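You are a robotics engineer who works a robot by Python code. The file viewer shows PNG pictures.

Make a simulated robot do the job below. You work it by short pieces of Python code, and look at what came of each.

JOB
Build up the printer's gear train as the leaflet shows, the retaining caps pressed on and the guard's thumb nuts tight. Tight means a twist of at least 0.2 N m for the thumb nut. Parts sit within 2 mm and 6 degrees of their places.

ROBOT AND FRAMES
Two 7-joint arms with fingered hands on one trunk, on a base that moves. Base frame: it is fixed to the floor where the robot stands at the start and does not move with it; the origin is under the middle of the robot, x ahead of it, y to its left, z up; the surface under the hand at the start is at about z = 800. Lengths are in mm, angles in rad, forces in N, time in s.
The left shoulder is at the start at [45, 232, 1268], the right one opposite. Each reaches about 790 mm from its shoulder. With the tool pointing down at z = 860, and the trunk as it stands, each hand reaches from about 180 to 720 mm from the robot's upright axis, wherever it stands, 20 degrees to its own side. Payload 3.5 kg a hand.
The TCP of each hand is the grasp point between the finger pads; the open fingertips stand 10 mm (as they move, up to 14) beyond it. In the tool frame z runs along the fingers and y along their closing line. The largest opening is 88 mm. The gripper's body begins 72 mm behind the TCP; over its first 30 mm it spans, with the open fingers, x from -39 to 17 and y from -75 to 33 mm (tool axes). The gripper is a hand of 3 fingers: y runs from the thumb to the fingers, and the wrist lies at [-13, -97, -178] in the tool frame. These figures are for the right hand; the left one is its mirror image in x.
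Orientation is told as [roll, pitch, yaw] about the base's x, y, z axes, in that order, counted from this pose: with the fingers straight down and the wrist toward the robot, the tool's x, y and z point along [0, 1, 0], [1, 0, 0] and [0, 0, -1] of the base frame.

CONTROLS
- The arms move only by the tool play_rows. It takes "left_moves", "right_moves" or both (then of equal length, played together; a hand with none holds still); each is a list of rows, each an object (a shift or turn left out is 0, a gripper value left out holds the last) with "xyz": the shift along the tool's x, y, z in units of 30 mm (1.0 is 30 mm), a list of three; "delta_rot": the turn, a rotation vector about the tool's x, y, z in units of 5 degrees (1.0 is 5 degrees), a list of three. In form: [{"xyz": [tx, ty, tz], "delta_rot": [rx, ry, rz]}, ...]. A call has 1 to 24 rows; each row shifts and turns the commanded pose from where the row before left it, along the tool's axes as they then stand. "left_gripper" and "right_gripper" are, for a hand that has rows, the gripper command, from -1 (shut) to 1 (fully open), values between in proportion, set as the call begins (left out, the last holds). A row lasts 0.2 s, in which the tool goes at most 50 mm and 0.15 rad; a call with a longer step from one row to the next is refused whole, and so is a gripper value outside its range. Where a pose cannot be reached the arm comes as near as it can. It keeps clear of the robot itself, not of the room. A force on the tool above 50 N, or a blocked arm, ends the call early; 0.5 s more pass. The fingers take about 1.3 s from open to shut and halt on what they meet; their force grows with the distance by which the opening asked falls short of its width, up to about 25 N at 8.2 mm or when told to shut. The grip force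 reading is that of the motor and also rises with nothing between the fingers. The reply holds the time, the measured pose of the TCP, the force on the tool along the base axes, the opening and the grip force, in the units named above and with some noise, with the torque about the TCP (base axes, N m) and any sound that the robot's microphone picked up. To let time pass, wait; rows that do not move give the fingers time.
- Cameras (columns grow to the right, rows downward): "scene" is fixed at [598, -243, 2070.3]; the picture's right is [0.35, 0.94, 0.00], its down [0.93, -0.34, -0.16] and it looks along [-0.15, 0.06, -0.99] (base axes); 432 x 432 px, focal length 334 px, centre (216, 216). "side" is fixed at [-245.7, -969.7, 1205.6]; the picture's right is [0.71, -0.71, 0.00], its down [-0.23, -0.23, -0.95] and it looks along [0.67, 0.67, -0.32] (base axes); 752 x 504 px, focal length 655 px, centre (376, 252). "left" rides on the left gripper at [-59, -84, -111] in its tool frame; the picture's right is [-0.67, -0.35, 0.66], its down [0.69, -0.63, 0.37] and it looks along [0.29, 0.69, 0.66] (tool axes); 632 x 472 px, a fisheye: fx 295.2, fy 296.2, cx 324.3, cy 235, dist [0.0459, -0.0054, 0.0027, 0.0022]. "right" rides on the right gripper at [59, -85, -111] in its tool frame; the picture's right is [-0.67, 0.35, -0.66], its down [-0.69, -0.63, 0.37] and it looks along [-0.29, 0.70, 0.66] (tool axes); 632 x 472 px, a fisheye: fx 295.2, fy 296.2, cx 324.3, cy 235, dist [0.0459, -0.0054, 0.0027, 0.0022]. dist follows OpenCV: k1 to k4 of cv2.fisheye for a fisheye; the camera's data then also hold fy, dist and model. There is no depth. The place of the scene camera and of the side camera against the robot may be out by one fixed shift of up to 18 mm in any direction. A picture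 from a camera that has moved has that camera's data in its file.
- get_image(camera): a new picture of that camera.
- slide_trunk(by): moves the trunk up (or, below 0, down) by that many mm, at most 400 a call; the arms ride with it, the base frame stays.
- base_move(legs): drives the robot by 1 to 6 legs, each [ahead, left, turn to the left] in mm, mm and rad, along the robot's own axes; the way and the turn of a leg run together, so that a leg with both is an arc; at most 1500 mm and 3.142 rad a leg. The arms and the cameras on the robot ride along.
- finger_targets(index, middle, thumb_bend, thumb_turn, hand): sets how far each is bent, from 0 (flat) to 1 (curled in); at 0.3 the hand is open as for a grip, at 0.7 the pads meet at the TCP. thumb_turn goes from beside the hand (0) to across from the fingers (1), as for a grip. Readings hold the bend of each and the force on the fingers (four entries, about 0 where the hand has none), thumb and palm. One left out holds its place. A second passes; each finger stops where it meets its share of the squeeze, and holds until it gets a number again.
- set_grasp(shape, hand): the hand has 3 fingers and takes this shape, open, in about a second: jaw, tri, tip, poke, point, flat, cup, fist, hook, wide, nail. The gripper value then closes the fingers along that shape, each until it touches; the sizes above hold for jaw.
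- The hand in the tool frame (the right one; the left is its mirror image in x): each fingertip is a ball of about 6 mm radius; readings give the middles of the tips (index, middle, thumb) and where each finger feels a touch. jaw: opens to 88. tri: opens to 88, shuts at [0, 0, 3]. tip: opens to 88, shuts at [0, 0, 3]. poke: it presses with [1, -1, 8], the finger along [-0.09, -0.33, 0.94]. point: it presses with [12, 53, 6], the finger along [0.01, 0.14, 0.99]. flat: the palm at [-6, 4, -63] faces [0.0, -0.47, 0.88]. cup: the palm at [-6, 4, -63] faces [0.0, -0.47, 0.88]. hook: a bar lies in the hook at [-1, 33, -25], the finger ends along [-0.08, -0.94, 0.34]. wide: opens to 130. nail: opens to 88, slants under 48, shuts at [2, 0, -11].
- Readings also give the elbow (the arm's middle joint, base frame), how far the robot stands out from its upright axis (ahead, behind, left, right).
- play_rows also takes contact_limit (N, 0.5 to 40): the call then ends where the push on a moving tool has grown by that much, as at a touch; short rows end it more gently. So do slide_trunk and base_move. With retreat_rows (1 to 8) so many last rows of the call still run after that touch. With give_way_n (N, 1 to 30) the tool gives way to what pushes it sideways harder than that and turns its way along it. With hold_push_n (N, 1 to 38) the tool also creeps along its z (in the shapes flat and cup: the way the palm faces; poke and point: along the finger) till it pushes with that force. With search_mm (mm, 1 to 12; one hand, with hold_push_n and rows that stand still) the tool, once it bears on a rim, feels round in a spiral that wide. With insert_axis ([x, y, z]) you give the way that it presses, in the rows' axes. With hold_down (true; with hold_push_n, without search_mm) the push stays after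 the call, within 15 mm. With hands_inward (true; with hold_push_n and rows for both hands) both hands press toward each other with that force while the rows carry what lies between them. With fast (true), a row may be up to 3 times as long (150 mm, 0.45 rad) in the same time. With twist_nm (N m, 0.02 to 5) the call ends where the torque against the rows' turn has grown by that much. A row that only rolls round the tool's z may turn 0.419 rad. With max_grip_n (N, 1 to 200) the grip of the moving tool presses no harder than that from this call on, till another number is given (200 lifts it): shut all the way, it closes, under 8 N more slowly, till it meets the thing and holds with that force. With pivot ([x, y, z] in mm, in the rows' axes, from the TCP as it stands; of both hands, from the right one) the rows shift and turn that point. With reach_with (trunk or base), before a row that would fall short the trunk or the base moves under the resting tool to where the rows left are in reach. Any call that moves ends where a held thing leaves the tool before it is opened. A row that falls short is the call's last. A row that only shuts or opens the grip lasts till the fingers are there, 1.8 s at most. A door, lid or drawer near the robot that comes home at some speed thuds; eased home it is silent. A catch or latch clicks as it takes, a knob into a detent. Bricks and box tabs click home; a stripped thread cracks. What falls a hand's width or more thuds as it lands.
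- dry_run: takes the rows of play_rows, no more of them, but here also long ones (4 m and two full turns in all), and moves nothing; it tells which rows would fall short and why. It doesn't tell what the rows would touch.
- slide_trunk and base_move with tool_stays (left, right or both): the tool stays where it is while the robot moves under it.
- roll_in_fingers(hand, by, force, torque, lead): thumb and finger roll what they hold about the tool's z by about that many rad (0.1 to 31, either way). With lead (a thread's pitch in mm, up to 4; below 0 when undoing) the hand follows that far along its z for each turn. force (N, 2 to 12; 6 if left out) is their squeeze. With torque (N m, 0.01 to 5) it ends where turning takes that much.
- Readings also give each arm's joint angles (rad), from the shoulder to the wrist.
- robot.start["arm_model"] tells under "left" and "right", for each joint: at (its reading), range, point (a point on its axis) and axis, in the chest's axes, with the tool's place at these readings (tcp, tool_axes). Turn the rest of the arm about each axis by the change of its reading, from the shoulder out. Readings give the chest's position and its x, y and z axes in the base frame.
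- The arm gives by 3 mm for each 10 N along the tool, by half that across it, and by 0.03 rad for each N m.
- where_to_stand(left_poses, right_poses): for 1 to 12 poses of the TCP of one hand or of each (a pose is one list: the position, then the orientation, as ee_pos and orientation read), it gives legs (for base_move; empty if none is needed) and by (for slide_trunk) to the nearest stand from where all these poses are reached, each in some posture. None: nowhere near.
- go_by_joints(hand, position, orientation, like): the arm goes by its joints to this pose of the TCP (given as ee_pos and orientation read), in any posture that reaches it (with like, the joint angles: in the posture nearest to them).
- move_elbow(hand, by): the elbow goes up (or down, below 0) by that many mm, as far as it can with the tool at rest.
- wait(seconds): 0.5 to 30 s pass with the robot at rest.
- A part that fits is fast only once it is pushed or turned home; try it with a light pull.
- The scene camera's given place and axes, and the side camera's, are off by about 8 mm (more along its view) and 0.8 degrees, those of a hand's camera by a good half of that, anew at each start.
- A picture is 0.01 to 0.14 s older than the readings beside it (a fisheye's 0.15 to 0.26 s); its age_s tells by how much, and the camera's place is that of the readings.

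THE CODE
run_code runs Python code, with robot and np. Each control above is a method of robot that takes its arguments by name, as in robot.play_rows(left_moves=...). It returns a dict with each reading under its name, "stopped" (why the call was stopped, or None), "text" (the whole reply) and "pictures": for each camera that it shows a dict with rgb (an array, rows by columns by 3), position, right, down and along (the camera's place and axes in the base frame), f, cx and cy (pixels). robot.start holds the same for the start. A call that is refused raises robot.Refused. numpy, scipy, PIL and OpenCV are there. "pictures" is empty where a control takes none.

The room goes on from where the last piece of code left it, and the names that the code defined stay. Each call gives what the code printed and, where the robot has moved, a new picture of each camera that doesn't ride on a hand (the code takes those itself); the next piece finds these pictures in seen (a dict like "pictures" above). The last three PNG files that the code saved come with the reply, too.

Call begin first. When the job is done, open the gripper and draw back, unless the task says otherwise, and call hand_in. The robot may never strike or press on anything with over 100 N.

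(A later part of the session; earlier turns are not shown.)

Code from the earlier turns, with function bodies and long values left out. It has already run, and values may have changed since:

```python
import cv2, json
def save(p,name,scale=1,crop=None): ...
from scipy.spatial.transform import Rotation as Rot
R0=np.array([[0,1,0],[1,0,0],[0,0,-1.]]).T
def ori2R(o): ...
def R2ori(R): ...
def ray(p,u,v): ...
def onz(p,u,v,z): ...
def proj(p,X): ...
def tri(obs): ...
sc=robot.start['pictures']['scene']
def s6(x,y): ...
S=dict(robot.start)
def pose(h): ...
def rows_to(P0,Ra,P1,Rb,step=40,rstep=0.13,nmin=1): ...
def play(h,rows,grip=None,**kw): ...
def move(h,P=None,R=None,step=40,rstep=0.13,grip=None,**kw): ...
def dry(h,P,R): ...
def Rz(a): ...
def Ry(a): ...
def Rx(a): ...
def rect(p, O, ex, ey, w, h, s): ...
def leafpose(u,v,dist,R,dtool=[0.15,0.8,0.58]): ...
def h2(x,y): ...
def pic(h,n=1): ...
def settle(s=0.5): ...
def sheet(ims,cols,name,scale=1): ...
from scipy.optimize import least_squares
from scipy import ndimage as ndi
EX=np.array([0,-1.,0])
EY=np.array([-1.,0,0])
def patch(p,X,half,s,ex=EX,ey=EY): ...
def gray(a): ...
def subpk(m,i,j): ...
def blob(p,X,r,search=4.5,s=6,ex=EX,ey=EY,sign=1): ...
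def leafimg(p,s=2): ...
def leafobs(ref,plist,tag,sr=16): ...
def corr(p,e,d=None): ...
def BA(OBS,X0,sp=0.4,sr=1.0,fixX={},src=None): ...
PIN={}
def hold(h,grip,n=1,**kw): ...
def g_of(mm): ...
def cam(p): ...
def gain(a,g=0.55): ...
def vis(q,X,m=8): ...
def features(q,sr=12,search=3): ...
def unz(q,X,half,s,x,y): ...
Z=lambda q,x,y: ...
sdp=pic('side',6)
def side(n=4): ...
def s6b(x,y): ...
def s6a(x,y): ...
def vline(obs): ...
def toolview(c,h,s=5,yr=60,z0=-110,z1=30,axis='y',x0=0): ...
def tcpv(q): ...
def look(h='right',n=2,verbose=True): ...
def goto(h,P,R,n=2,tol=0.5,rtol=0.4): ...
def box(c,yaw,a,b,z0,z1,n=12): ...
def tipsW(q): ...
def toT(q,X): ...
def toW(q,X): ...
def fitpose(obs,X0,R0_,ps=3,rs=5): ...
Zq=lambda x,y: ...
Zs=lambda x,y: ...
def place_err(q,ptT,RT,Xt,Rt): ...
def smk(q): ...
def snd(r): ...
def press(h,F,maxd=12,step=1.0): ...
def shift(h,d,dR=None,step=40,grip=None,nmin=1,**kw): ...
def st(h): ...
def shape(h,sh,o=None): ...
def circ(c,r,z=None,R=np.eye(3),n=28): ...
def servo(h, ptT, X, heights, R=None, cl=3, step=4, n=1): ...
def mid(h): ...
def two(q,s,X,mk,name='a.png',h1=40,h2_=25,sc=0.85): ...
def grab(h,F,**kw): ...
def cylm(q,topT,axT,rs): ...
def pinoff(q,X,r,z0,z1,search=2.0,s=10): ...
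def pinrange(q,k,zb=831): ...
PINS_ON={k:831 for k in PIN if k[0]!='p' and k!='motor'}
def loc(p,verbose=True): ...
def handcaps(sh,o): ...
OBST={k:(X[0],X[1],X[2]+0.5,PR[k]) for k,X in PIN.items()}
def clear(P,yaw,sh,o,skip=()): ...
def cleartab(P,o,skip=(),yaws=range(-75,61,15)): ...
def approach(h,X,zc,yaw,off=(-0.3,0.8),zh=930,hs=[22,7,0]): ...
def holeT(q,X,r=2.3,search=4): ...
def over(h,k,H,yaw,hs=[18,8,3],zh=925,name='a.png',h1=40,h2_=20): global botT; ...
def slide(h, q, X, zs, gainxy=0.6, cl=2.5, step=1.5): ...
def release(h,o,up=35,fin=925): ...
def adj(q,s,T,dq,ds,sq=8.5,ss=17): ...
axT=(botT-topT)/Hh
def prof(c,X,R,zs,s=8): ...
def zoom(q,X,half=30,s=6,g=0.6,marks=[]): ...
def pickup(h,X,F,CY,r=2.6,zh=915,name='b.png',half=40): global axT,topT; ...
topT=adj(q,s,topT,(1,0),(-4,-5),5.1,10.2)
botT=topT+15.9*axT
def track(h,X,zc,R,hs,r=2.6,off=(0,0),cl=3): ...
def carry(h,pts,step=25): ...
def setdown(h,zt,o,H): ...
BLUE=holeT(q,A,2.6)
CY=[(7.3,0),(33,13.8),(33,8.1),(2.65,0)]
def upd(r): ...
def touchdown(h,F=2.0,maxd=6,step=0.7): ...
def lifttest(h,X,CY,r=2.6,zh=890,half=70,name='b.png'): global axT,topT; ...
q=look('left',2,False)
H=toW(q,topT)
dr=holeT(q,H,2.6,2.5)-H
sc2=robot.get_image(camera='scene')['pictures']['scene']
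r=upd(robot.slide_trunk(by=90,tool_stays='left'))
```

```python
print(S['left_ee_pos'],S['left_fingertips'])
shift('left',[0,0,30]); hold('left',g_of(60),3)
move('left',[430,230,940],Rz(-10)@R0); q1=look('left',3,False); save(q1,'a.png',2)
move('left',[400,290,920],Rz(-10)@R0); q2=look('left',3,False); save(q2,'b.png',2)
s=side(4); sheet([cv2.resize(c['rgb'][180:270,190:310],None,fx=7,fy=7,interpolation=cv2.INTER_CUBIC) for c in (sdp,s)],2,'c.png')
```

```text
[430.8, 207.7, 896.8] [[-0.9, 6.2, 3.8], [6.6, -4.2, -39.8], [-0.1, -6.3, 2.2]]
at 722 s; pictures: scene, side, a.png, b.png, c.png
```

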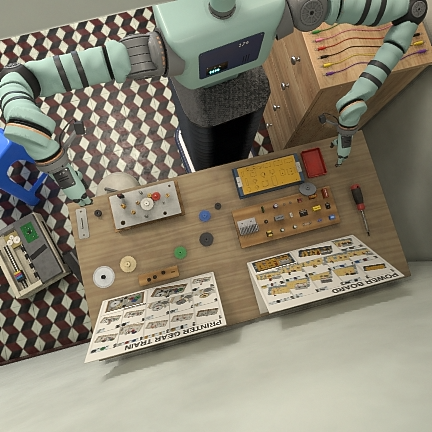

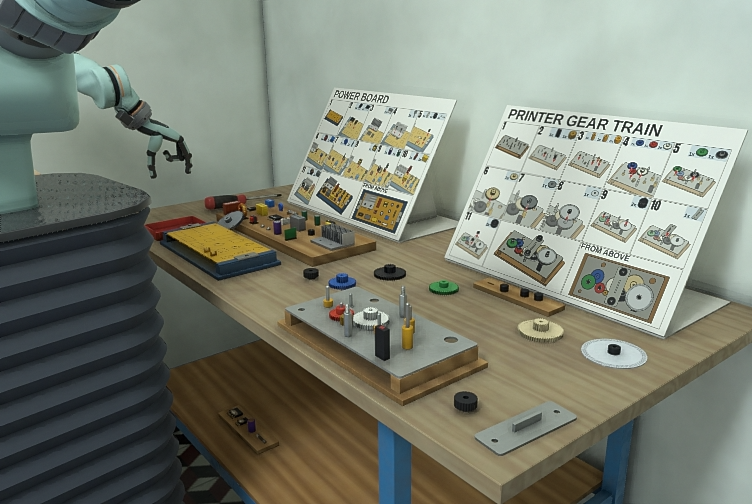

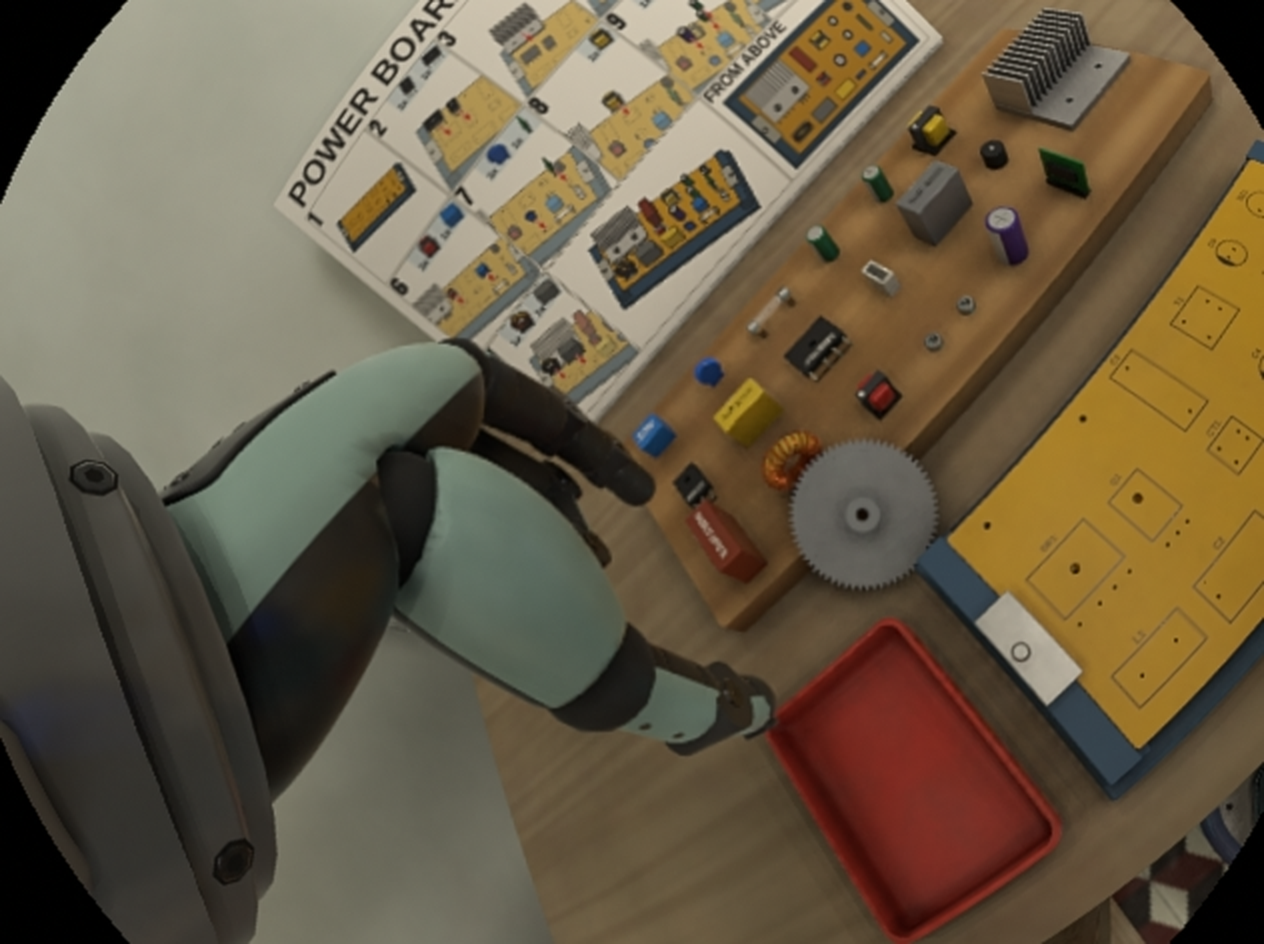

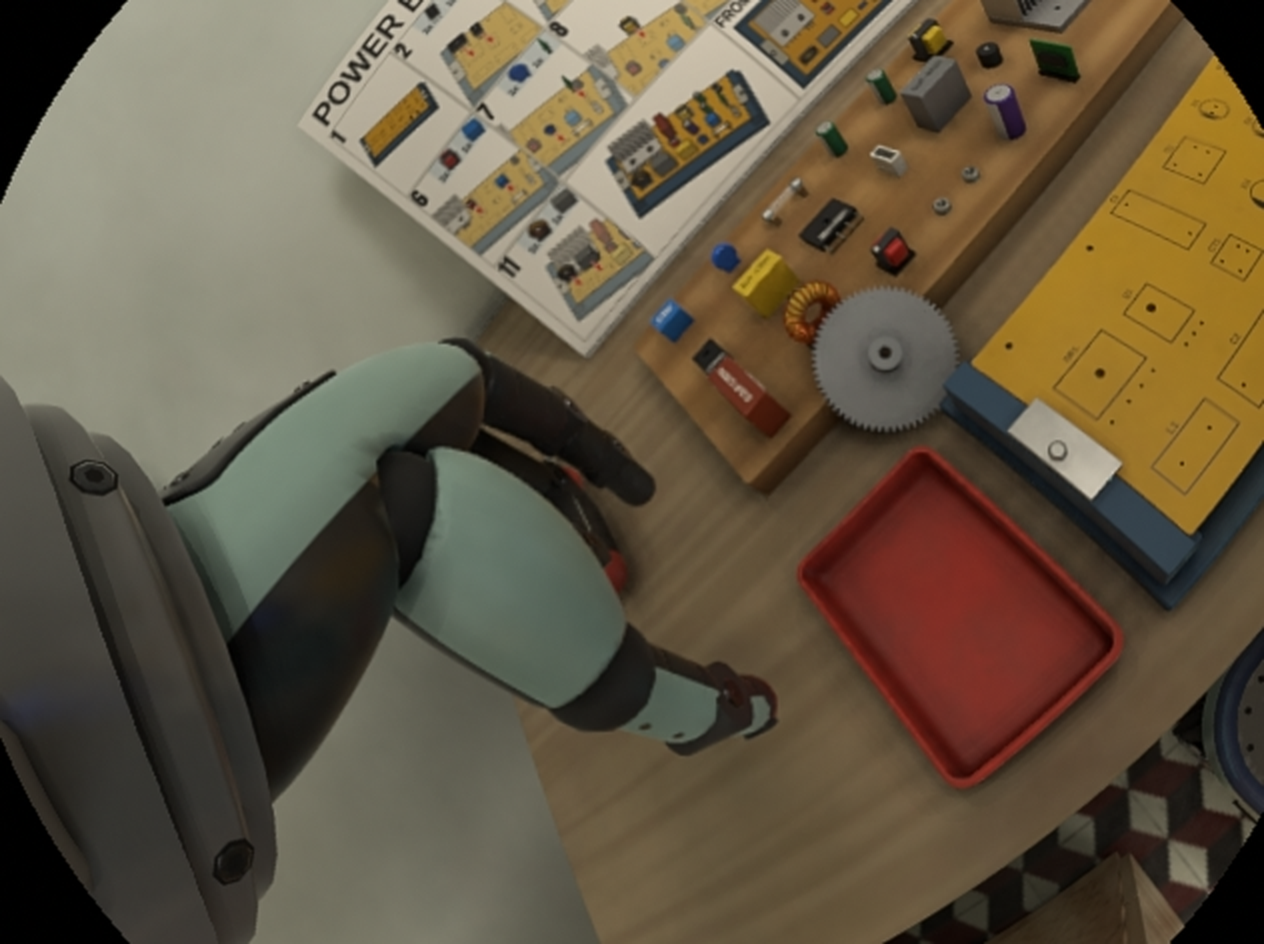

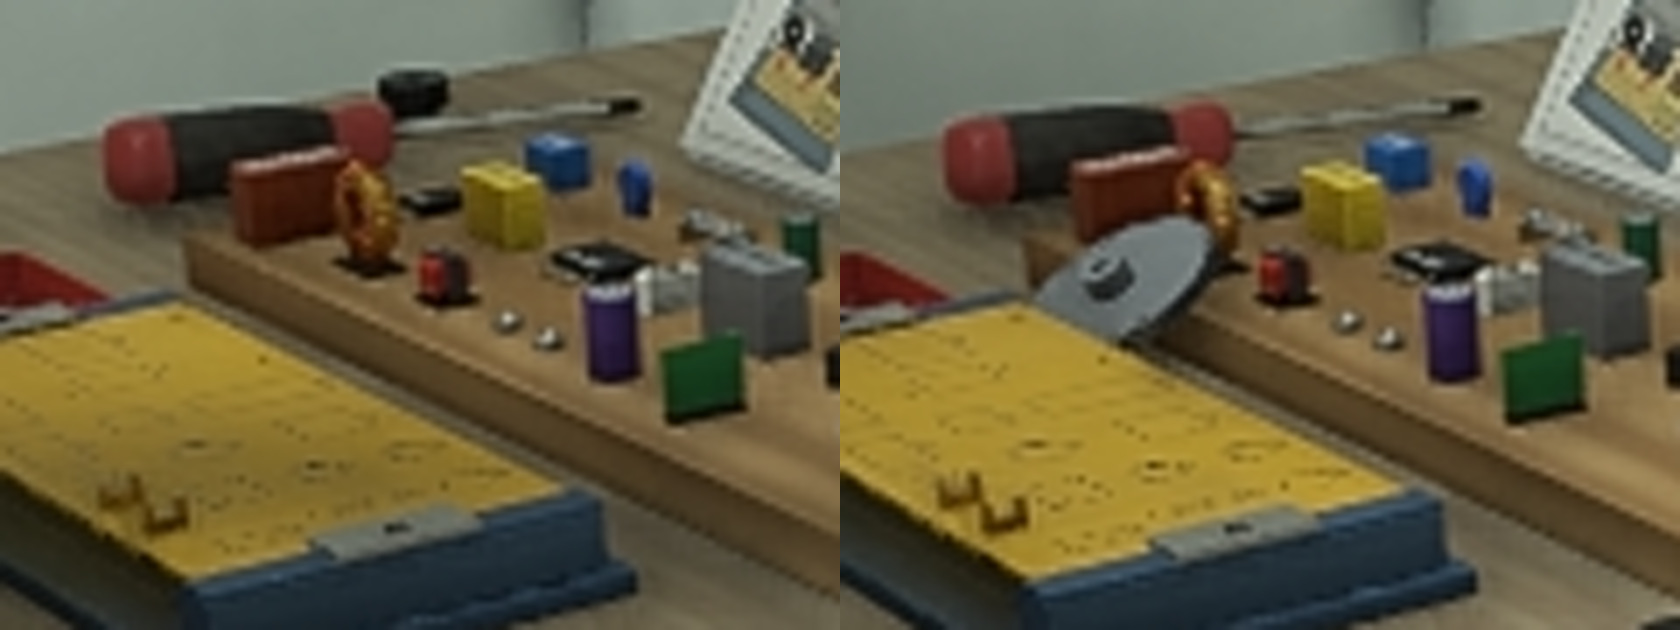

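```python
def T2(a,b): return tri([(q1,*h2(*a)),(q2,*h2(*b))])
Xh,e=tri([(q1,*h2(862,514)),(q2,*h2(885,352)),(s,190+(1103-840+.5)/7-.5,180+(262+.5)/7-.5)]); print('hub',Xh,e)
def rimpts(c,X):
    u,v=proj(c,X); a=c['rgb'].astype(float); m=(abs(a[...,0]-a[...,1])<10)&(a[...,2]>=a[...,0]-3)&(a[...,0]>70)
    m=ndi.binary_opening(m,iterations=1); lab,_=ndi.label(m); m=ndi.binary_fill_holes(lab==lab[int(v)+15,int(u)])
    cn=max(cv2.findContours(m.astype(np.uint8),cv2.RETR_EXTERNAL,cv2.CHAIN_APPROX_NONE)[0],key=len)[:,0]
    return cn[::3]
RP=[(c,rimpts(c,Xh)) for c in (q1,q2)]
def nrm(x): n=np.array([x[3],x[4],1.]); return n/np.linalg.norm(n)
def f(x):
    n=nrm(x); r=[]
    for c,pts in RP:
        D=np.array([ray(c,*p) for p in pts]); t=((x[:3]-c['position'])@n)/(D@n); Y=c['position']+D*t[:,None]
        r.append(np.linalg.norm(Y-x[:3],axis=1)-31.6)
    r.append((x[:3]+8.1*n-Xh)*5)
    return np.concatenate(r)
sol=least_squares(f,np.r_[Xh-[-4,0,7],-0.5,0],loss='soft_l1',f_scale=0.5); Gc=sol.x[:3]; Gn=nrm(sol.x); print(Gc,Gn,np.degrees(np.arccos(Gn[2])),np.median(abs(sol.fun)))
for k,a,b in [('holder corner top',(725,626),(749,484)),('jig corner top',(938,540),(965,363)),('board corner',(946,539),(971,364)),('tray corner',(890,620),(921,449)),('toroid',(778,450),(797,300)),('switch',(880,396),(896,250)),('redcap',(737,559),(755,404))]: print(k,*T2(a,b))
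Rg=Rot.align_vectors([Gn],[[0,0,1]])[0].as_matrix()
mk=[circ(Gc,33,R=Rg),circ(Gc-5.7*Gn,33,R=Rg),circ(Gc+8.1*Gn,7.3,R=Rg)]
top=rect(q1,[540,290,816],EX,EY,170,170,4)
sheet([zoom(q1,Gc,56,6,marks=mk),zoom(s,Gc,28,12,marks=mk),top],3,'a.png',0.85)
```

```text
hub [461.71 191.12 828.93] [array([-0.9, -0.8]), array([ 0.1, -0.5]), array([-0.5,  0.4])]
[361.27 178.31 828.61] [0.99 0.14 0.  ] 89.94064795774818 199.90897601377608
holder corner top [484.95 272.99 817.13] [array([-0.6, -0.1]), array([0.6, 0.1])]
jig corner top [426.12 180.31 830.49] [array([-0.1, -0. ]), array([0.1, 0. ])]
board corner [425.61 177.98 826.54] [array([-0.5, -0.1]), array([0.5, 0.1])]
tray corner [424.19 216.49 820.7 ] [array([-0.5, -0.1]), array([0.6, 0.1])]
toroid [505.45 192.96 845.12] [array([-0.9, -0.1]), array([0.9, 0.1])]
switch [489.02 145.31 831.09] [array([-0.2, -0. ]), array([0.2, 0. ])]
redcap [489.42 242.02 840.87] [array([-2.2, -0.3]), array([2.2, 0.2])]
at 722 s; pictures: a.png
```

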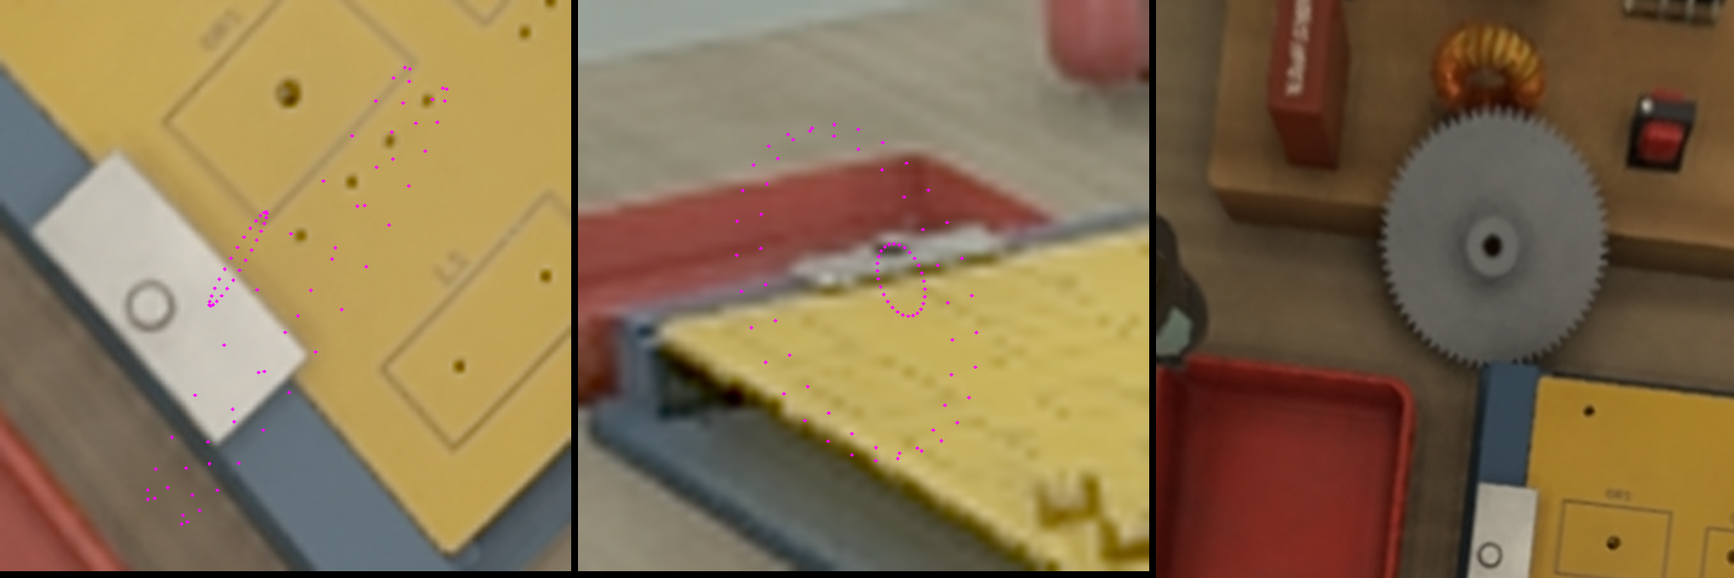

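```python
def sp(x,y): return (190+(x-840+.5)/7-.5,180+(y+.5)/7-.5)
RP=[(q1,[h2(*a) for a in [(789,512),(938,515),(864,438),(866,590),(811,460),(917,462),(812,567),(916,568)]]),(q2,[h2(*a) for a in [(810,358),(960,355),(885,285),(887,433),(832,306),(938,306),(833,411)]]),(s,[sp(*a) for a in [(1040,293),(1090,245),(1140,222),(1190,216),(1212,235),(1190,285),(1150,318)]])]
def f(x):
    n=nrm(x); r=[]; Rg=Rot.align_vectors([n],[[0,0,1]])[0].as_matrix(); C=circ(x[:3],33,R=Rg,n=720)
    for c,pts in RP:
        U=proj(c,C); r+= [np.linalg.norm(U-p,axis=1).min() for p in pts]
    return np.r_[r,(x[:3]+8.1*n-Xh)*2]
sol=least_squares(f,np.r_[Xh-[-4,0,7],-0.55,0.05],diff_step=None,x_scale=[1,1,1,.03,.03]); Gc=sol.x[:3]; Gn=nrm(sol.x); print(Gc,Gn,np.degrees(np.arccos(Gn[2])),sol.fun)
Rg=Rot.align_vectors([Gn],[[0,0,1]])[0].as_matrix()
mk=[circ(Gc,33,R=Rg),circ(Gc-5.7*Gn,33,R=Rg),circ(Gc+8.1*Gn,7.3,R=Rg)]; print(mk[1][mk[1][:,2].argmin()],mk[1][mk[1][:,2].argmax()])
sheet([zoom(q1,Gc,56,6,marks=mk),zoom(s,Gc,28,12,marks=mk)],2,'a.png',0.85)
```

```text
[465.2  191.   821.48] [-0.45  0.05  0.89] 26.89672349435868 [ 0.97  0.26  0.63  0.3   0.92  0.52  1.15  0.55  0.89  0.51  0.1   0.44  0.72  0.1   0.49  0.85  0.11  0.25  0.45  0.34  0.13  0.05 -0.3   0.62 -0.46]
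[439.12 197.63 801.55] [496.41 183.77 831.24]
at 722 s; pictures: a.png
```

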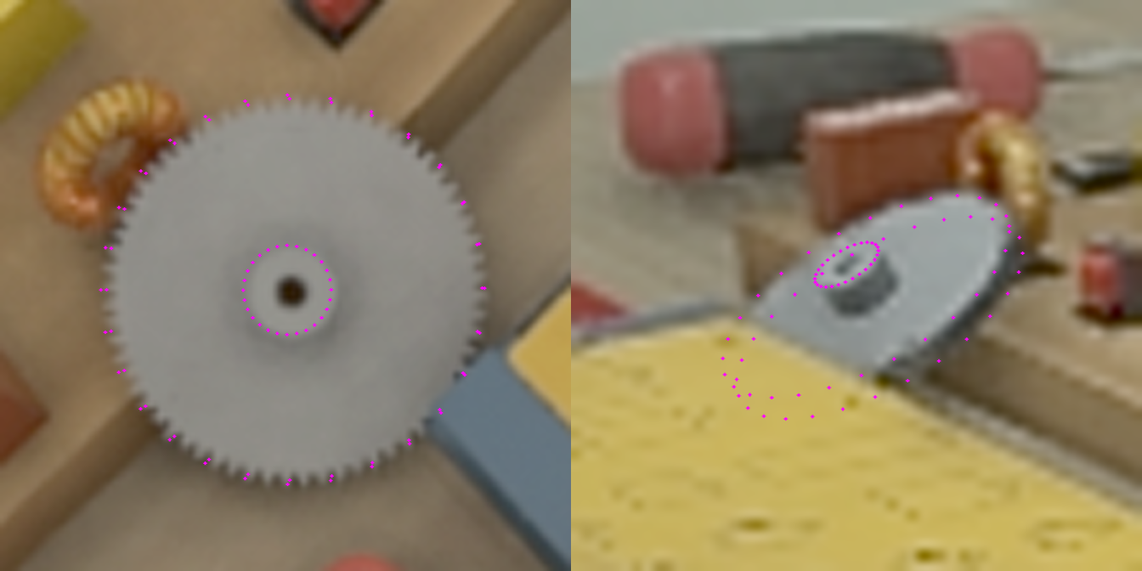

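```python
move('right',[380,-380,1000],R0); print(S['right_elbow'])
hold('right',g_of(23),3)
print(' '.join(f'{y}:{clear([*PIN["blue"][:2],848],y,"tip",24,["blue"])}' for y in range(-30,31,10)).replace('np.float64',''))
A=BLUE.copy()
q=approach('right',A,813.6,0,off=(0.2,0),hs=[24,12]); 
q,A=track('right',holeT(q,A,2.6),813.6,R0,[5,0],off=(0.2,0)); print(S['right_elbow'],S['right_touch'])
grab('right',3)
CY=[(10,0),(23,15.9),(23,10.2),(2.65,0)]
q,s=pickup('right',A,7,CY,zh=905,half=56)
PINS_ON.pop('blue')
q,s=over('right','blue',15.9,0,hs=[30,18,9],zh=905,h1=66,h2_=33)
```

```text
[38.5, -541.8, 1220.1]
-30:((0.6), 'green') -20:((4.7), 'green') -10:((6.0), 'redG') 0:((4.2), 'redG') 10:((3.0), 'redG') 20:((2.4), 'redG') 30:((2.2), 'redG')
  at [ 0.8   0.81 25.7 ] d [-0.12  0.56 -0.41] F [0.05, 0.03, -0.17]
  at [ 0.06 -1.28 11.87] d [0.16 0.38 0.27] F [-0.27, -0.39, -0.08]
  hole (array([ 420.56, -216.07,  816.3 ]), 17.6)
  hole (array([ 420.54, -216.05,  816.3 ]), 17.7)
  at [0.31 0.76 5.29] [0.15, -0.15, 0.05]
  hole (array([ 420.9 , -215.81,  816.3 ]), 16.7)
  at [-0.44 -0.46  0.08] [-0.08, -0.47, 0.08]
  hole (array([ 420.59, -215.72,  816.3 ]), 18.6)
in tool [0.75 0.14 0.03] tips z [813.02 855.74 814.34]
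[127.1, -439.0, 1030.4] None
grip 12.1 [[0.8, 10.8, 2.6], [-6.0, -2.9, -44.6], [0.3, -13.7, 2.9]] [3.4, 0.0, 0.0, 0.0, 3.4, 0.1] [[0.1, 6.7, 2.8], None, [-0.1, -9.4, 2.8]] [0.16, 0.22, -0.11]
grip 10.2 [[0.5, 10.2, 3.6], [-7.2, -2.6, -48.5], [0.6, -12.1, 1.6]] [6.6, 0.0, 0.1, 0.1, 6.6, 0.1] [[1.0, 6.5, 4.2], None, [1.1, -9.3, 2.8]] [-0.26, -0.02, 0.12]
  hole (array([ 419.81, -215.24,  816.3 ]), 14.6)
prior [ 0.81 -0.95  0.21] topT [ 1.29 -0.64  0.21]
test lift 10.2 [6.8, 0.0, 0.1, 0.1, 6.8, 0.1] [[1.5, 7.7, 4.0], None, [0.9, -9.2, 2.1]]
  hole (array([ 420.01, -213.42,  904.03]), 16.7)
drift [0.29 0.48 0.  ] 10.2
   >> heard: thud at 745.7
STOP stopped in row 4 (right hand): the held thing left the tool; the commanded pose is now the measured one
Traceback (most recent call last):
  File "code87", line 12, in <module>
    q,s=over('right','blue',15.9,0,hs=[30,18,9],zh=905,h1=66,h2_=33)
        ~~~~^^^^^^^^^^^^^^^^^^^^^^^^^^^^^^^^^^^^^^^^^^^^^^^^^^^^^^^^
  File "code47", line 7, in over
    r=move(h,[tg[0],tg[1],zh],R); assert not r['stopped']
                                         ^^^^^^^^^^^^^^^^
AssertionError
at 746 s; pictures: scene, side, b.png
```

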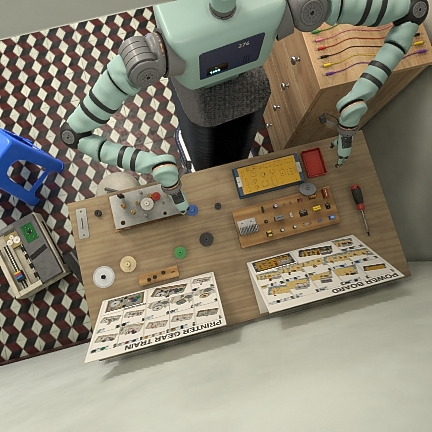

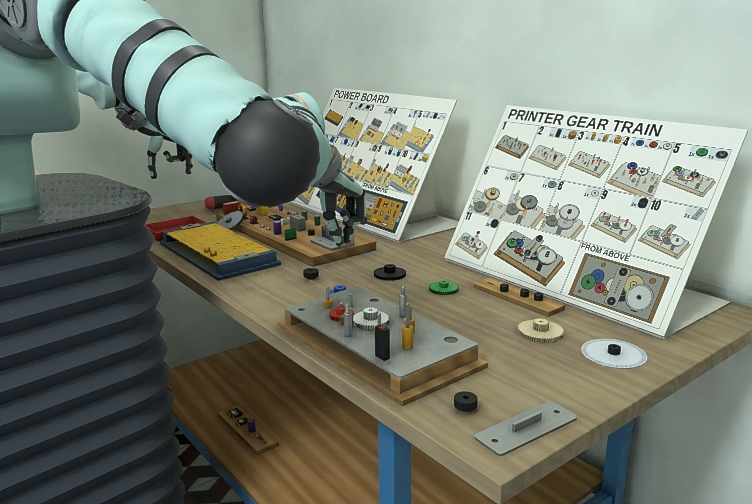

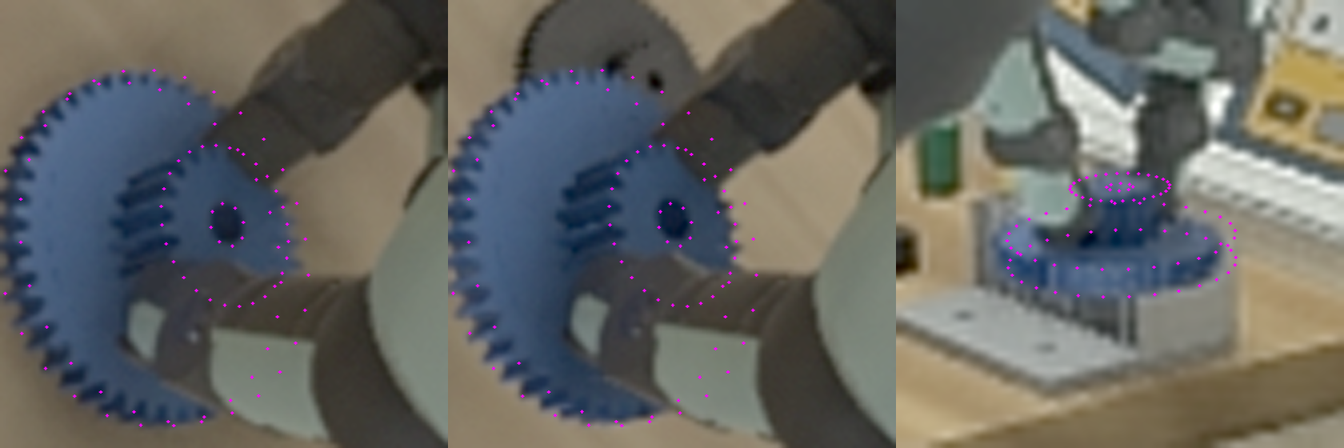

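```python
print(S['right_ee_pos'])
hold('right',g_of(24),3); move('right',[385,-280,905],R0); q=look('right',2); save(q,'a.png',1.6)
def findcol(q,X,fn,half=60):
    a=patch(q,X,half,3).astype(float); m=fn(a); lab,n=ndi.label(m); m=lab==(np.argmax(ndi.sum(m,lab,range(1,n+1)))+1); ys,xs=np.nonzero(ndi.binary_fill_holes(m))
    return np.array(X)+(xs.mean()/3-half)*EX+(ys.mean()/3-half)*EY
A=findcol(q,[385,-260,805],lambda a:a[...,2]-a[...,0]>20); print(A); A[2]=816.3; A=holeT(q,A,2.6)
```

```text
[375.1, -274.3, 905.1]
loc n 20 [] pins [] [] d [-0.42  0.71  0.34 -0.1  -0.87  0.44]
  tcp vis [ 384.99 -280.16  905.08] [-0.05  0.01  0.02] read [ 385.9 -280.6  904.3]
[ 382.62 -251.97  805.  ]
  hole (array([ 383.05, -252.13,  816.3 ]), 43.6)
at 748 s; pictures: scene, side, a.png
```

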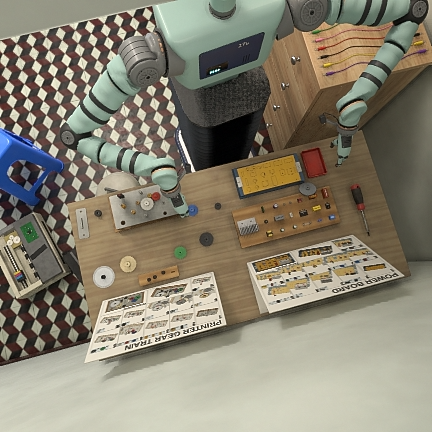

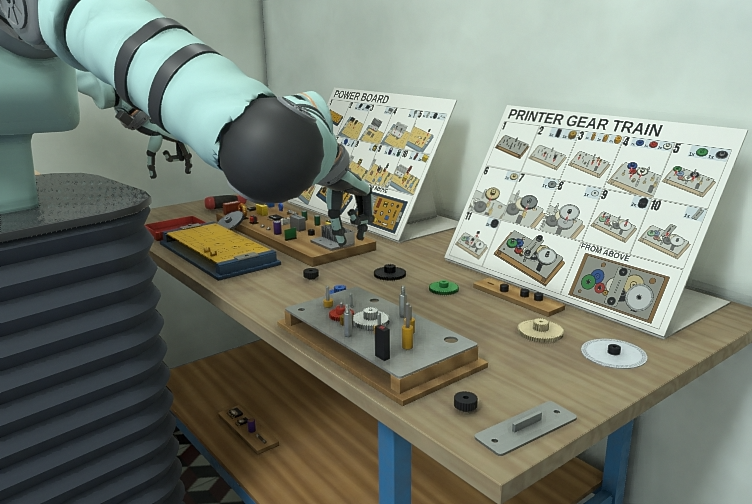

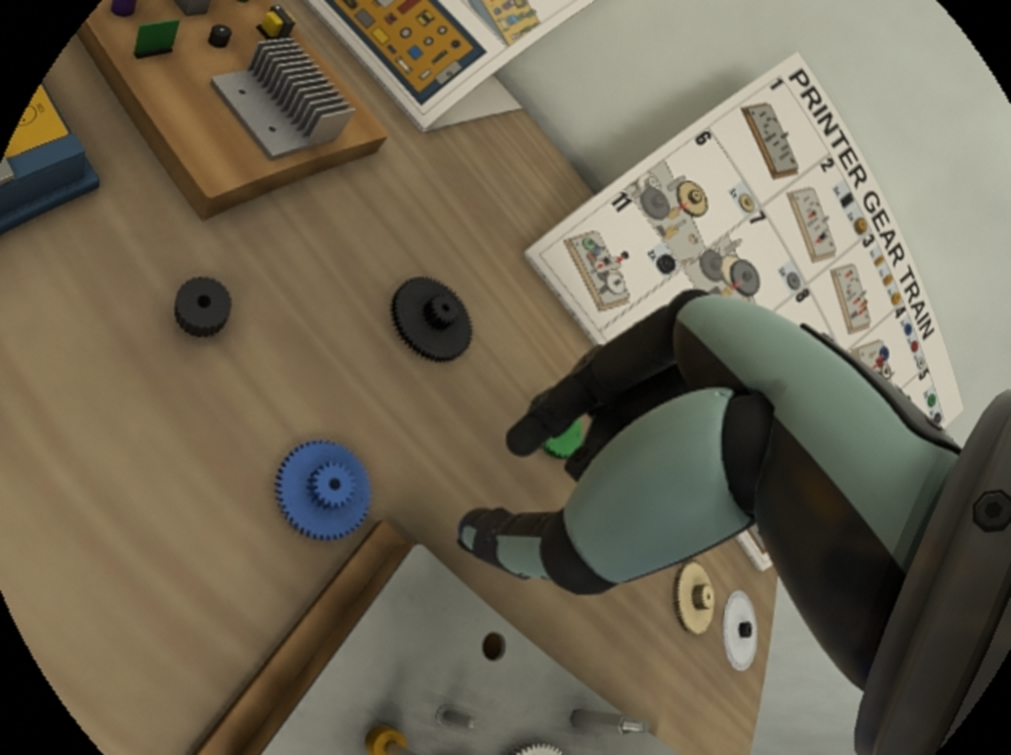

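```python
BLUE=A.copy()
move('right',[250,-520,970],Rz(-48)@R0)
shape('right','nail'); ims=[]
for o in (28,16):
    hold('right',g_of(o),3); settle(); print(o,S['right_opening'],S['right_fingertips'])
    ims.append(toolview(side(4),'right',s=8,yr=50,z0=-60,z1=20))
q=look(); ims.append(zoom(q,toW(q,[0,0,-11]),40,8))
sheet(ims,3,'a.png',0.8)
```

```text
28 28.2 [[0.9, 20.2, -11.5], [-8.9, -2.8, -38.7], [1.0, -20.1, -12.2]]
16 16.7 [[2.5, 14.5, -10.7], [-6.6, -3.8, -40.5], [1.8, -15.4, -11.1]]
loc n 17 [] pins ['grey'] [0.02] d [-1.31  0.15  0.17  0.04  0.42 -0.02]
  tcp vis [ 245.37 -521.59  966.96] [  0.5    0.13 -47.73] read [ 247.1 -521.4  966.3]
at 757 s; pictures: scene, side, a.png
```

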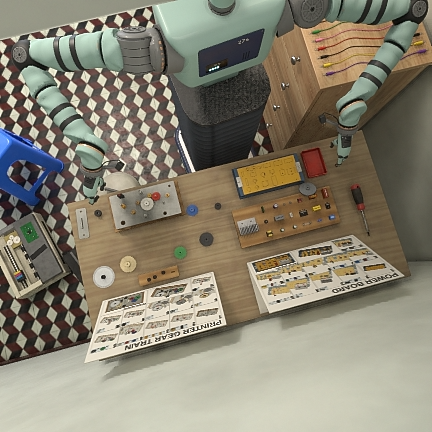

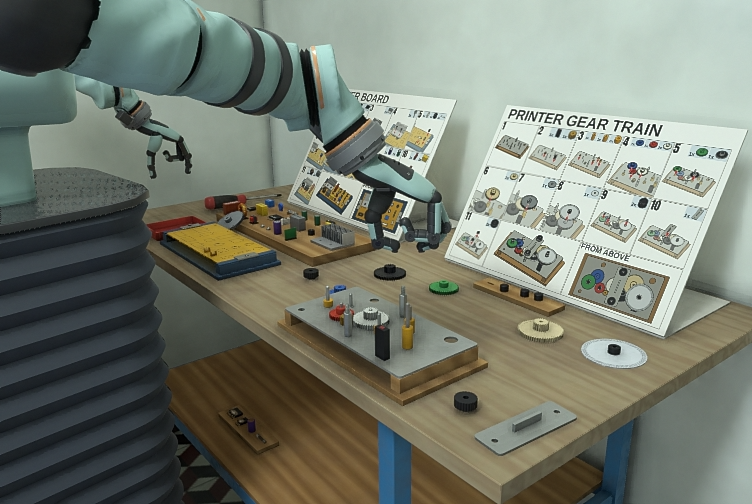

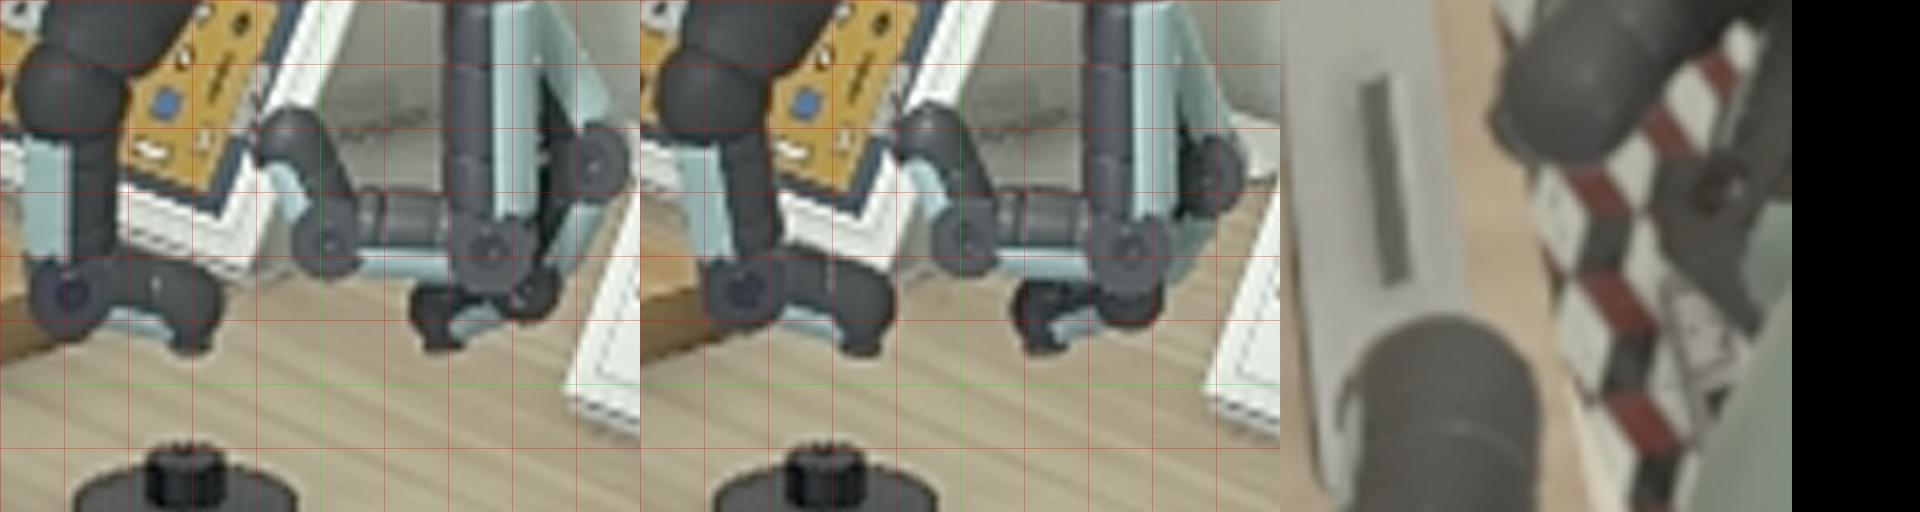

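```python
hold('right',g_of(25),3); settle()
def approach(h,X,zc,yaw,off=(-0.3,0.8),zh=930,hs=[22,7,0]):
    R=Rz(yaw)@R0; P,_=pose(h)
    if P[2]<zh-5: move(h,[P[0],P[1],zh])
    r=move(h,[X[0],X[1],zh],R); assert not r['stopped']
    if np.linalg.norm(pose(h)[0]-[X[0],X[1],zh])>12: print('far!',pose(h)[0]); raise RuntimeError
    zt=mid(h)[2]
    r=move(h,[X[0],X[1],zc+hs[0]+18+zt],R,step=25); assert not r['stopped']
    return servo(h,np.array([off[0],off[1],zt]),[X[0],X[1],zc],hs,R)
A=BLUE.copy()
q=approach('right',A,813.3,0,off=(1.5,0),hs=[24,12]); print(S['right_fingertips'])
q,A=track('right',holeT(q,A,2.6),813.3,R0,[5,0],off=(1.5,0))
touchdown('right',1.2,3)
r=hold('right',-1,3,max_grip_n=6,hold_push_n=2.5); settle(); print(S['right_fingertips'],S['right_finger forces'],S['right_touch'],S['right_mean force'])
def shake(h,X,r=2.6,n=4,amp=(25,25,0),half=56,pre=None):
    global topT,axT
    q=look(h,1,False); H=holeT(q,X,r,4); topT=toT(q,H); axT=q['Rv'].T@np.array([0,0,-1.]); t0=S['time']; print('start',topT)
    ims=[zoom(q,H,half,4,marks=cylm(q,topT,axT,CY))]
    shift(h,[0,0,5.5],step=3)
    if pre is not None: shift(h,pre,step=20)
    for i in range(n):
        rr=shift(h,np.array(amp)*(1 if i%2==0 else -1),step=20); settle(1.5); q=look(h,1,False); b=blob(q,toW(q,topT),r,3)
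        print(round(S['time']-t0,1),None if b is None else toT(q,b[2])-topT,S[h+'_finger forces'],S[h+'_fingertips'][0],S[h+'_fingertips'][2],S[h+'_touch'])
        if i in(0,n-1) or S[h+'_finger forces'][0]<1: ims.append(zoom(q,toW(q,topT),half,4,marks=cylm(q,topT,axT,CY)))
        if S[h+'_finger forces'][0]<1: break
    sheet(ims,3,'a.png')
shake('right',A,n=8,amp=(-20,20,0),pre=[45,20,0])
```

```text
at [ 0.33 -0.06 24.78] d [-0.24  0.42 -0.83] F [-0.01, -0.07, -0.16]
  at [-0.11 -0.06 12.65] d [ 0.19  0.82 -0.45] F [-0.18, -0.13, 0.17]
[[0.7, 17.9, -10.2], [-6.6, -3.8, -40.5], [2.0, -19.8, -11.1]]
  hole (array([ 382.69, -252.53,  816.3 ]), 20.0)
  hole (array([ 382.69, -252.58,  816.3 ]), 20.2)
  at [ 0.56 -0.47  4.8 ] [0.06, -0.11, -0.32]
  hole (array([ 383.1 , -252.28,  816.3 ]), 16.2)
  at [-0.12  0.38 -0.14] [0.17, -0.24, 0.09]
  hole (array([ 382.67, -252.36,  816.3 ]), 11.8)
in tool [  1.04  -0.3  -13.79] tips z [812.7  843.   813.61]
   z [382.2, -253.0, 801.9] [0.11, 0.03, 0.7] [0.6, 0.1, 0.0, 0.0, 0.0, 0.0] [[3.9, 15.5, -3.9], None, None]
   z [382.6, -253.7, 801.7] [0.08, -0.24, -0.04] [0.5, 0.0, 0.0, 0.0, 0.1, 0.0] [[4.2, 15.9, -4.1], None, None]
   z [383.3, -254.4, 801.9] [-0.2, -0.11, 0.32] [0.4, 0.0, 0.1, 0.1, 0.0, 0.1] [[5.4, 14.5, -4.1], None, None]
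   z [382.9, -254.0, 801.4] [-0.09, 0.54, 2.45] [2.3, 0.0, 0.0, 0.1, 0.7, 0.0] [[5.3, 16.2, -4.5], None, [0.0, -16.3, -4.9]]
[[2.9, 9.0, -10.2], [-7.6, -3.6, -43.2], [1.9, -15.9, -10.9]] [10.1, 0.1, 0.0, 0.0, 9.7, 0.0] [[2.2, 4.9, -5.9], None, [0.2, -12.3, -9.8]] [-0.52, 0.28, 3.56]
  hole (array([ 379.17, -251.32,  816.3 ]), 12.6)
start [  1.31  -3.29 -14.69]
4.5 [0.15 0.42 0.  ] [7.7, 0.0, 0.0, 0.0, 7.8, 0.0] [2.7, 8.8, -9.9] [1.9, -15.9, -10.9] [[1.1, 4.8, -7.7], None, [1.0, -11.5, -8.2]]
7.3 [-0.22  0.3   0.  ] [7.0, 0.0, 0.1, 0.1, 7.7, 0.0] [2.7, 8.8, -9.9] [0.8, -15.5, -10.9] [[-0.1, 5.2, -6.8], None, [0.9, -10.7, -9.7]]
10.2 [-0.25  0.24  0.  ] [6.8, 0.0, 0.0, 0.0, 7.3, 0.1] [2.7, 8.8, -9.9] [0.8, -15.5, -10.9] [[1.6, 5.4, -7.7], None, [1.1, -11.0, -10.4]]
13.0 [ 0.51 -0.12 -0.  ] [6.7, 0.0, 0.1, 0.0, 7.2, 0.1] [2.8, 7.7, -10.0] [1.5, -16.2, -10.7] [[0.9, 5.0, -8.5], None, [2.1, -10.9, -10.3]]
15.8 [0.12 0.07 0.  ] [8.0, 0.0, 0.0, 0.0, 8.2, 0.1] [2.4, 9.9, -10.0] [1.5, -16.2, -10.7] [[1.2, 5.2, -8.2], None, [0.7, -10.5, -9.9]]
18.5 [ 0.23  0.1  -0.  ] [8.2, 0.0, 0.0, 0.1, 8.3, 0.1] [2.4, 9.9, -10.0] [0.9, -14.5, -11.0] [[1.0, 5.1, -8.2], None, [0.7, -11.1, -9.2]]
21.5 [0.04 0.05 0.  ] [6.9, 0.0, 0.0, 0.0, 7.2, 0.0] [3.5, 8.4, -9.8] [1.0, -17.1, -10.5] [[1.3, 4.0, -7.9], None, [0.6, -11.3, -9.2]]
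24.4 [ 0.05  0.01 -0.  ] [6.9, 0.0, 0.0, 0.1, 7.0, 0.0] [3.5, 8.4, -9.8] [1.0, -17.1, -10.5] [[1.5, 4.8, -8.8], None, [0.5, -10.9, -10.0]]
at 800 s; pictures: scene, side, a.png
```

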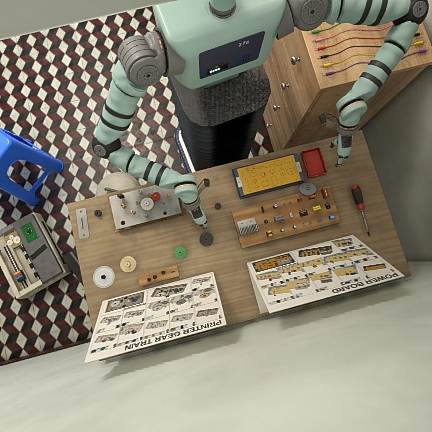

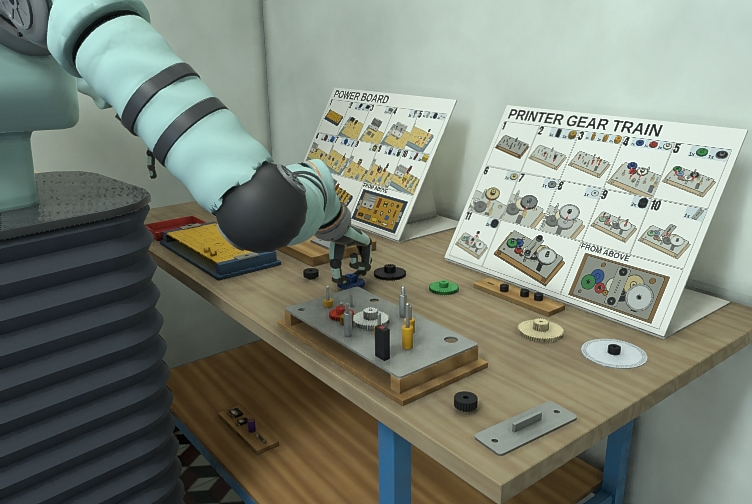

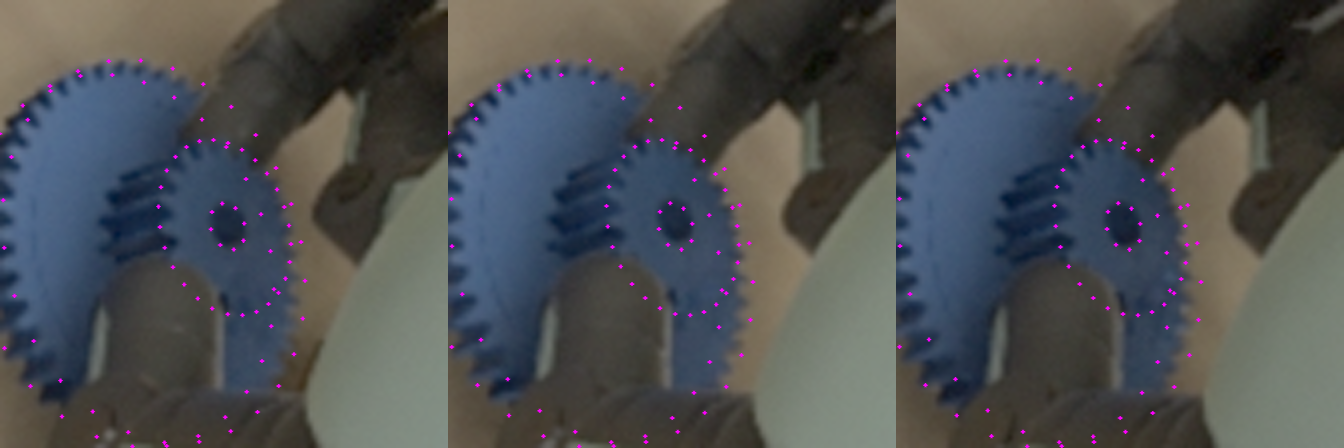

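```python
_hc=handcaps
def handcaps(sh,o):
    if sh!='nail': return _hc(sh,o)
    t=o/2+6; C=[]
    def ch(pts,rs):
        for i in range(len(pts)-1):
            for a in np.linspace(0,1,6): C.append(np.r_[np.array(pts[i])*(1-a)+np.array(pts[i+1])*a,rs[i]*(1-a)+rs[i+1]*a])
    ch([(1,-t,-11),(0,-t-18.5,-14.5),(0,-(0.3*t+33),-45),(-5,-25,-72)],[6.3,7.3,9.5,15])
    ch([(2,t,-11),(3,t+12,-16),(5,0.7*t+29,-36),(8,26,-62)],[6.3,6.5,7,8])
    ch([(-7.5,-3,-40),(-9,2,-25),(-12,27,-25),(-12,27,-65)],[6.5,6.5,7,8])
    ch([(0,-25,-80),(0,25,-68)],[12,10])
    return np.array(C)
def ctab(k,z,o,sh='nail',yaws=range(-90,61,10),skip=()):
    X=PIN[k] if isinstance(k,str) else k
    print(k,' '.join('%d:%.0f(%s)'%(y,*clear([X[0],X[1],z],y,sh,o,[k,*skip] if isinstance(k,str) else skip)) for y in yaws))
ctab('blue',832.2,24)
OBST['blueG']=(*PIN['blue'][:2],837,23); OBST['blueH']=(*PIN['blue'][:2],847,10)
ctab('green',840.5,21,skip=['spG']); ctab('black',840.5,24,skip=['spK'])
OBST['blackG']=(*PIN['black'][:2],845.5,28); OBST['blackH']=(*PIN['black'][:2],855.5,10)
ctab('beige',849.5,26,skip=['spBe'])
OBST['beigeG']=(*PIN['beige'][:2],854,31); OBST['beigeH']=(*PIN['beige'][:2],864.5,11)
ctab('grey',858.5,21,skip=['spGr'])
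```

```text
blue -90:9(whiteG) -80:6(spG) -70:2(spG) -60:-2(green) -50:-7(green) -40:-6(green) -30:-1(spG) -20:2(spG) -10:4(redG) 0:2(redG) 10:-2(redH) 20:-6(redH) 30:-7(red) 40:-6(redH) 50:-0(redH) 60:2(redG)
green -90:5(blueH) -80:3(blueH) -70:1(blueH) -60:0(blueH) -50:-0(blueH) -40:0(blueH) -30:2(blueH) -20:4(blueH) -10:7(blueH) 0:8(blueG) 10:9(blueG) 20:10(blueG) 30:12(blueG) 40:12(redG) 50:8(redH) 60:4(red)
black -90:2(whiteH) -80:6(whiteH) -70:5(beige) -60:-1(beige) -50:-6(postNh) -40:-9(postN) -30:-6(postNh) -20:0(beige) -10:1(beige) 0:5(beige) 10:8(whiteG) 20:8(whiteH) 30:4(whiteH) 40:2(whiteH) 50:1(whiteH) 60:1(whiteH)
beige -90:9(blackG) -80:9(blackG) -70:5(blackH) -60:1(blackH) -50:-1(black) -40:-2(black) -30:0(blackH) -20:2(blackH) -10:6(blackH) 0:9(blackG) 10:7(spGr) 20:2(grey) 30:-4(grey) 40:-8(grey) 50:-3(grey) 60:3(spGr)
grey -90:9(beigeG) -80:10(beigeG) -70:11(beigeG) -60:13(beigeG) -50:11(sens2) -40:6(sens2) -30:0(sens2) -20:-2(sens2) -10:-2(sens1) 0:-2(sens0) 10:-2(sens0) 20:2(sens0) 30:4(beigeH) 40:4(beigeH) 50:5(beigeH) 60:8(beigeH)
at 800 s; pictures: none, as the robot has not moved
```

```python
OBST['blueH']=(*PIN['blue'][:2],847,10)
def over(h,k,H,yaw,hs=[18,8,3],zb=885,name='a.png',h1=40,h2_=20,step=20):
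    # zb: height of the part's underside on the way
    global botT
    botT=topT+H*axT; X=PIN[k] if isinstance(k,str) else k; R=Rz(yaw)@R0
    tg=X-R@botT; P,_=pose(h); zh=zb+botT[2]
    r=move(h,[P[0],P[1],zh],step=step); assert not r['stopped']
    r=move(h,[tg[0],tg[1],zh],R,step=step,rstep=0.08); assert not r['stopped']
    if tg[2]+hs[0]+12<zh-10: move(h,tg+[0,0,hs[0]+12],R,step=15)
    q=servo(h,botT,X,hs,R); s=side(4); print('elbow',S[h+'_elbow'],S[h+'_finger forces'])
    two(q,s,toW(q,botT),cylm(q,topT,axT,CY)+[X],name,h1,h2_)
    return q,s
q,s=over('right','blue',15.9,-10,hs=[18,9],zb=880,h1=66,h2_=33)
print(holeT(q,toW(q,topT),2.6)-toW(q,topT))
```

```text
at [-0.3  -1.77 17.68] d [ 0.1   0.13 -0.48] F [0.17, -0.16, -0.01]
  at [ 0.09 -0.24  9.79] d [-0.35  0.97 -0.57] F [-0.13, -0.28, 0.04]
elbow [11.3, -514.3, 1118.2] [7.6, 0.0, 0.0, 0.1, 7.6, 0.0]
  hole (array([ 322.97, -342.7 ,  874.48]), 15.6)
[ 0.39 -0.14  0.  ]
at 807 s; pictures: scene, side, a.png
```

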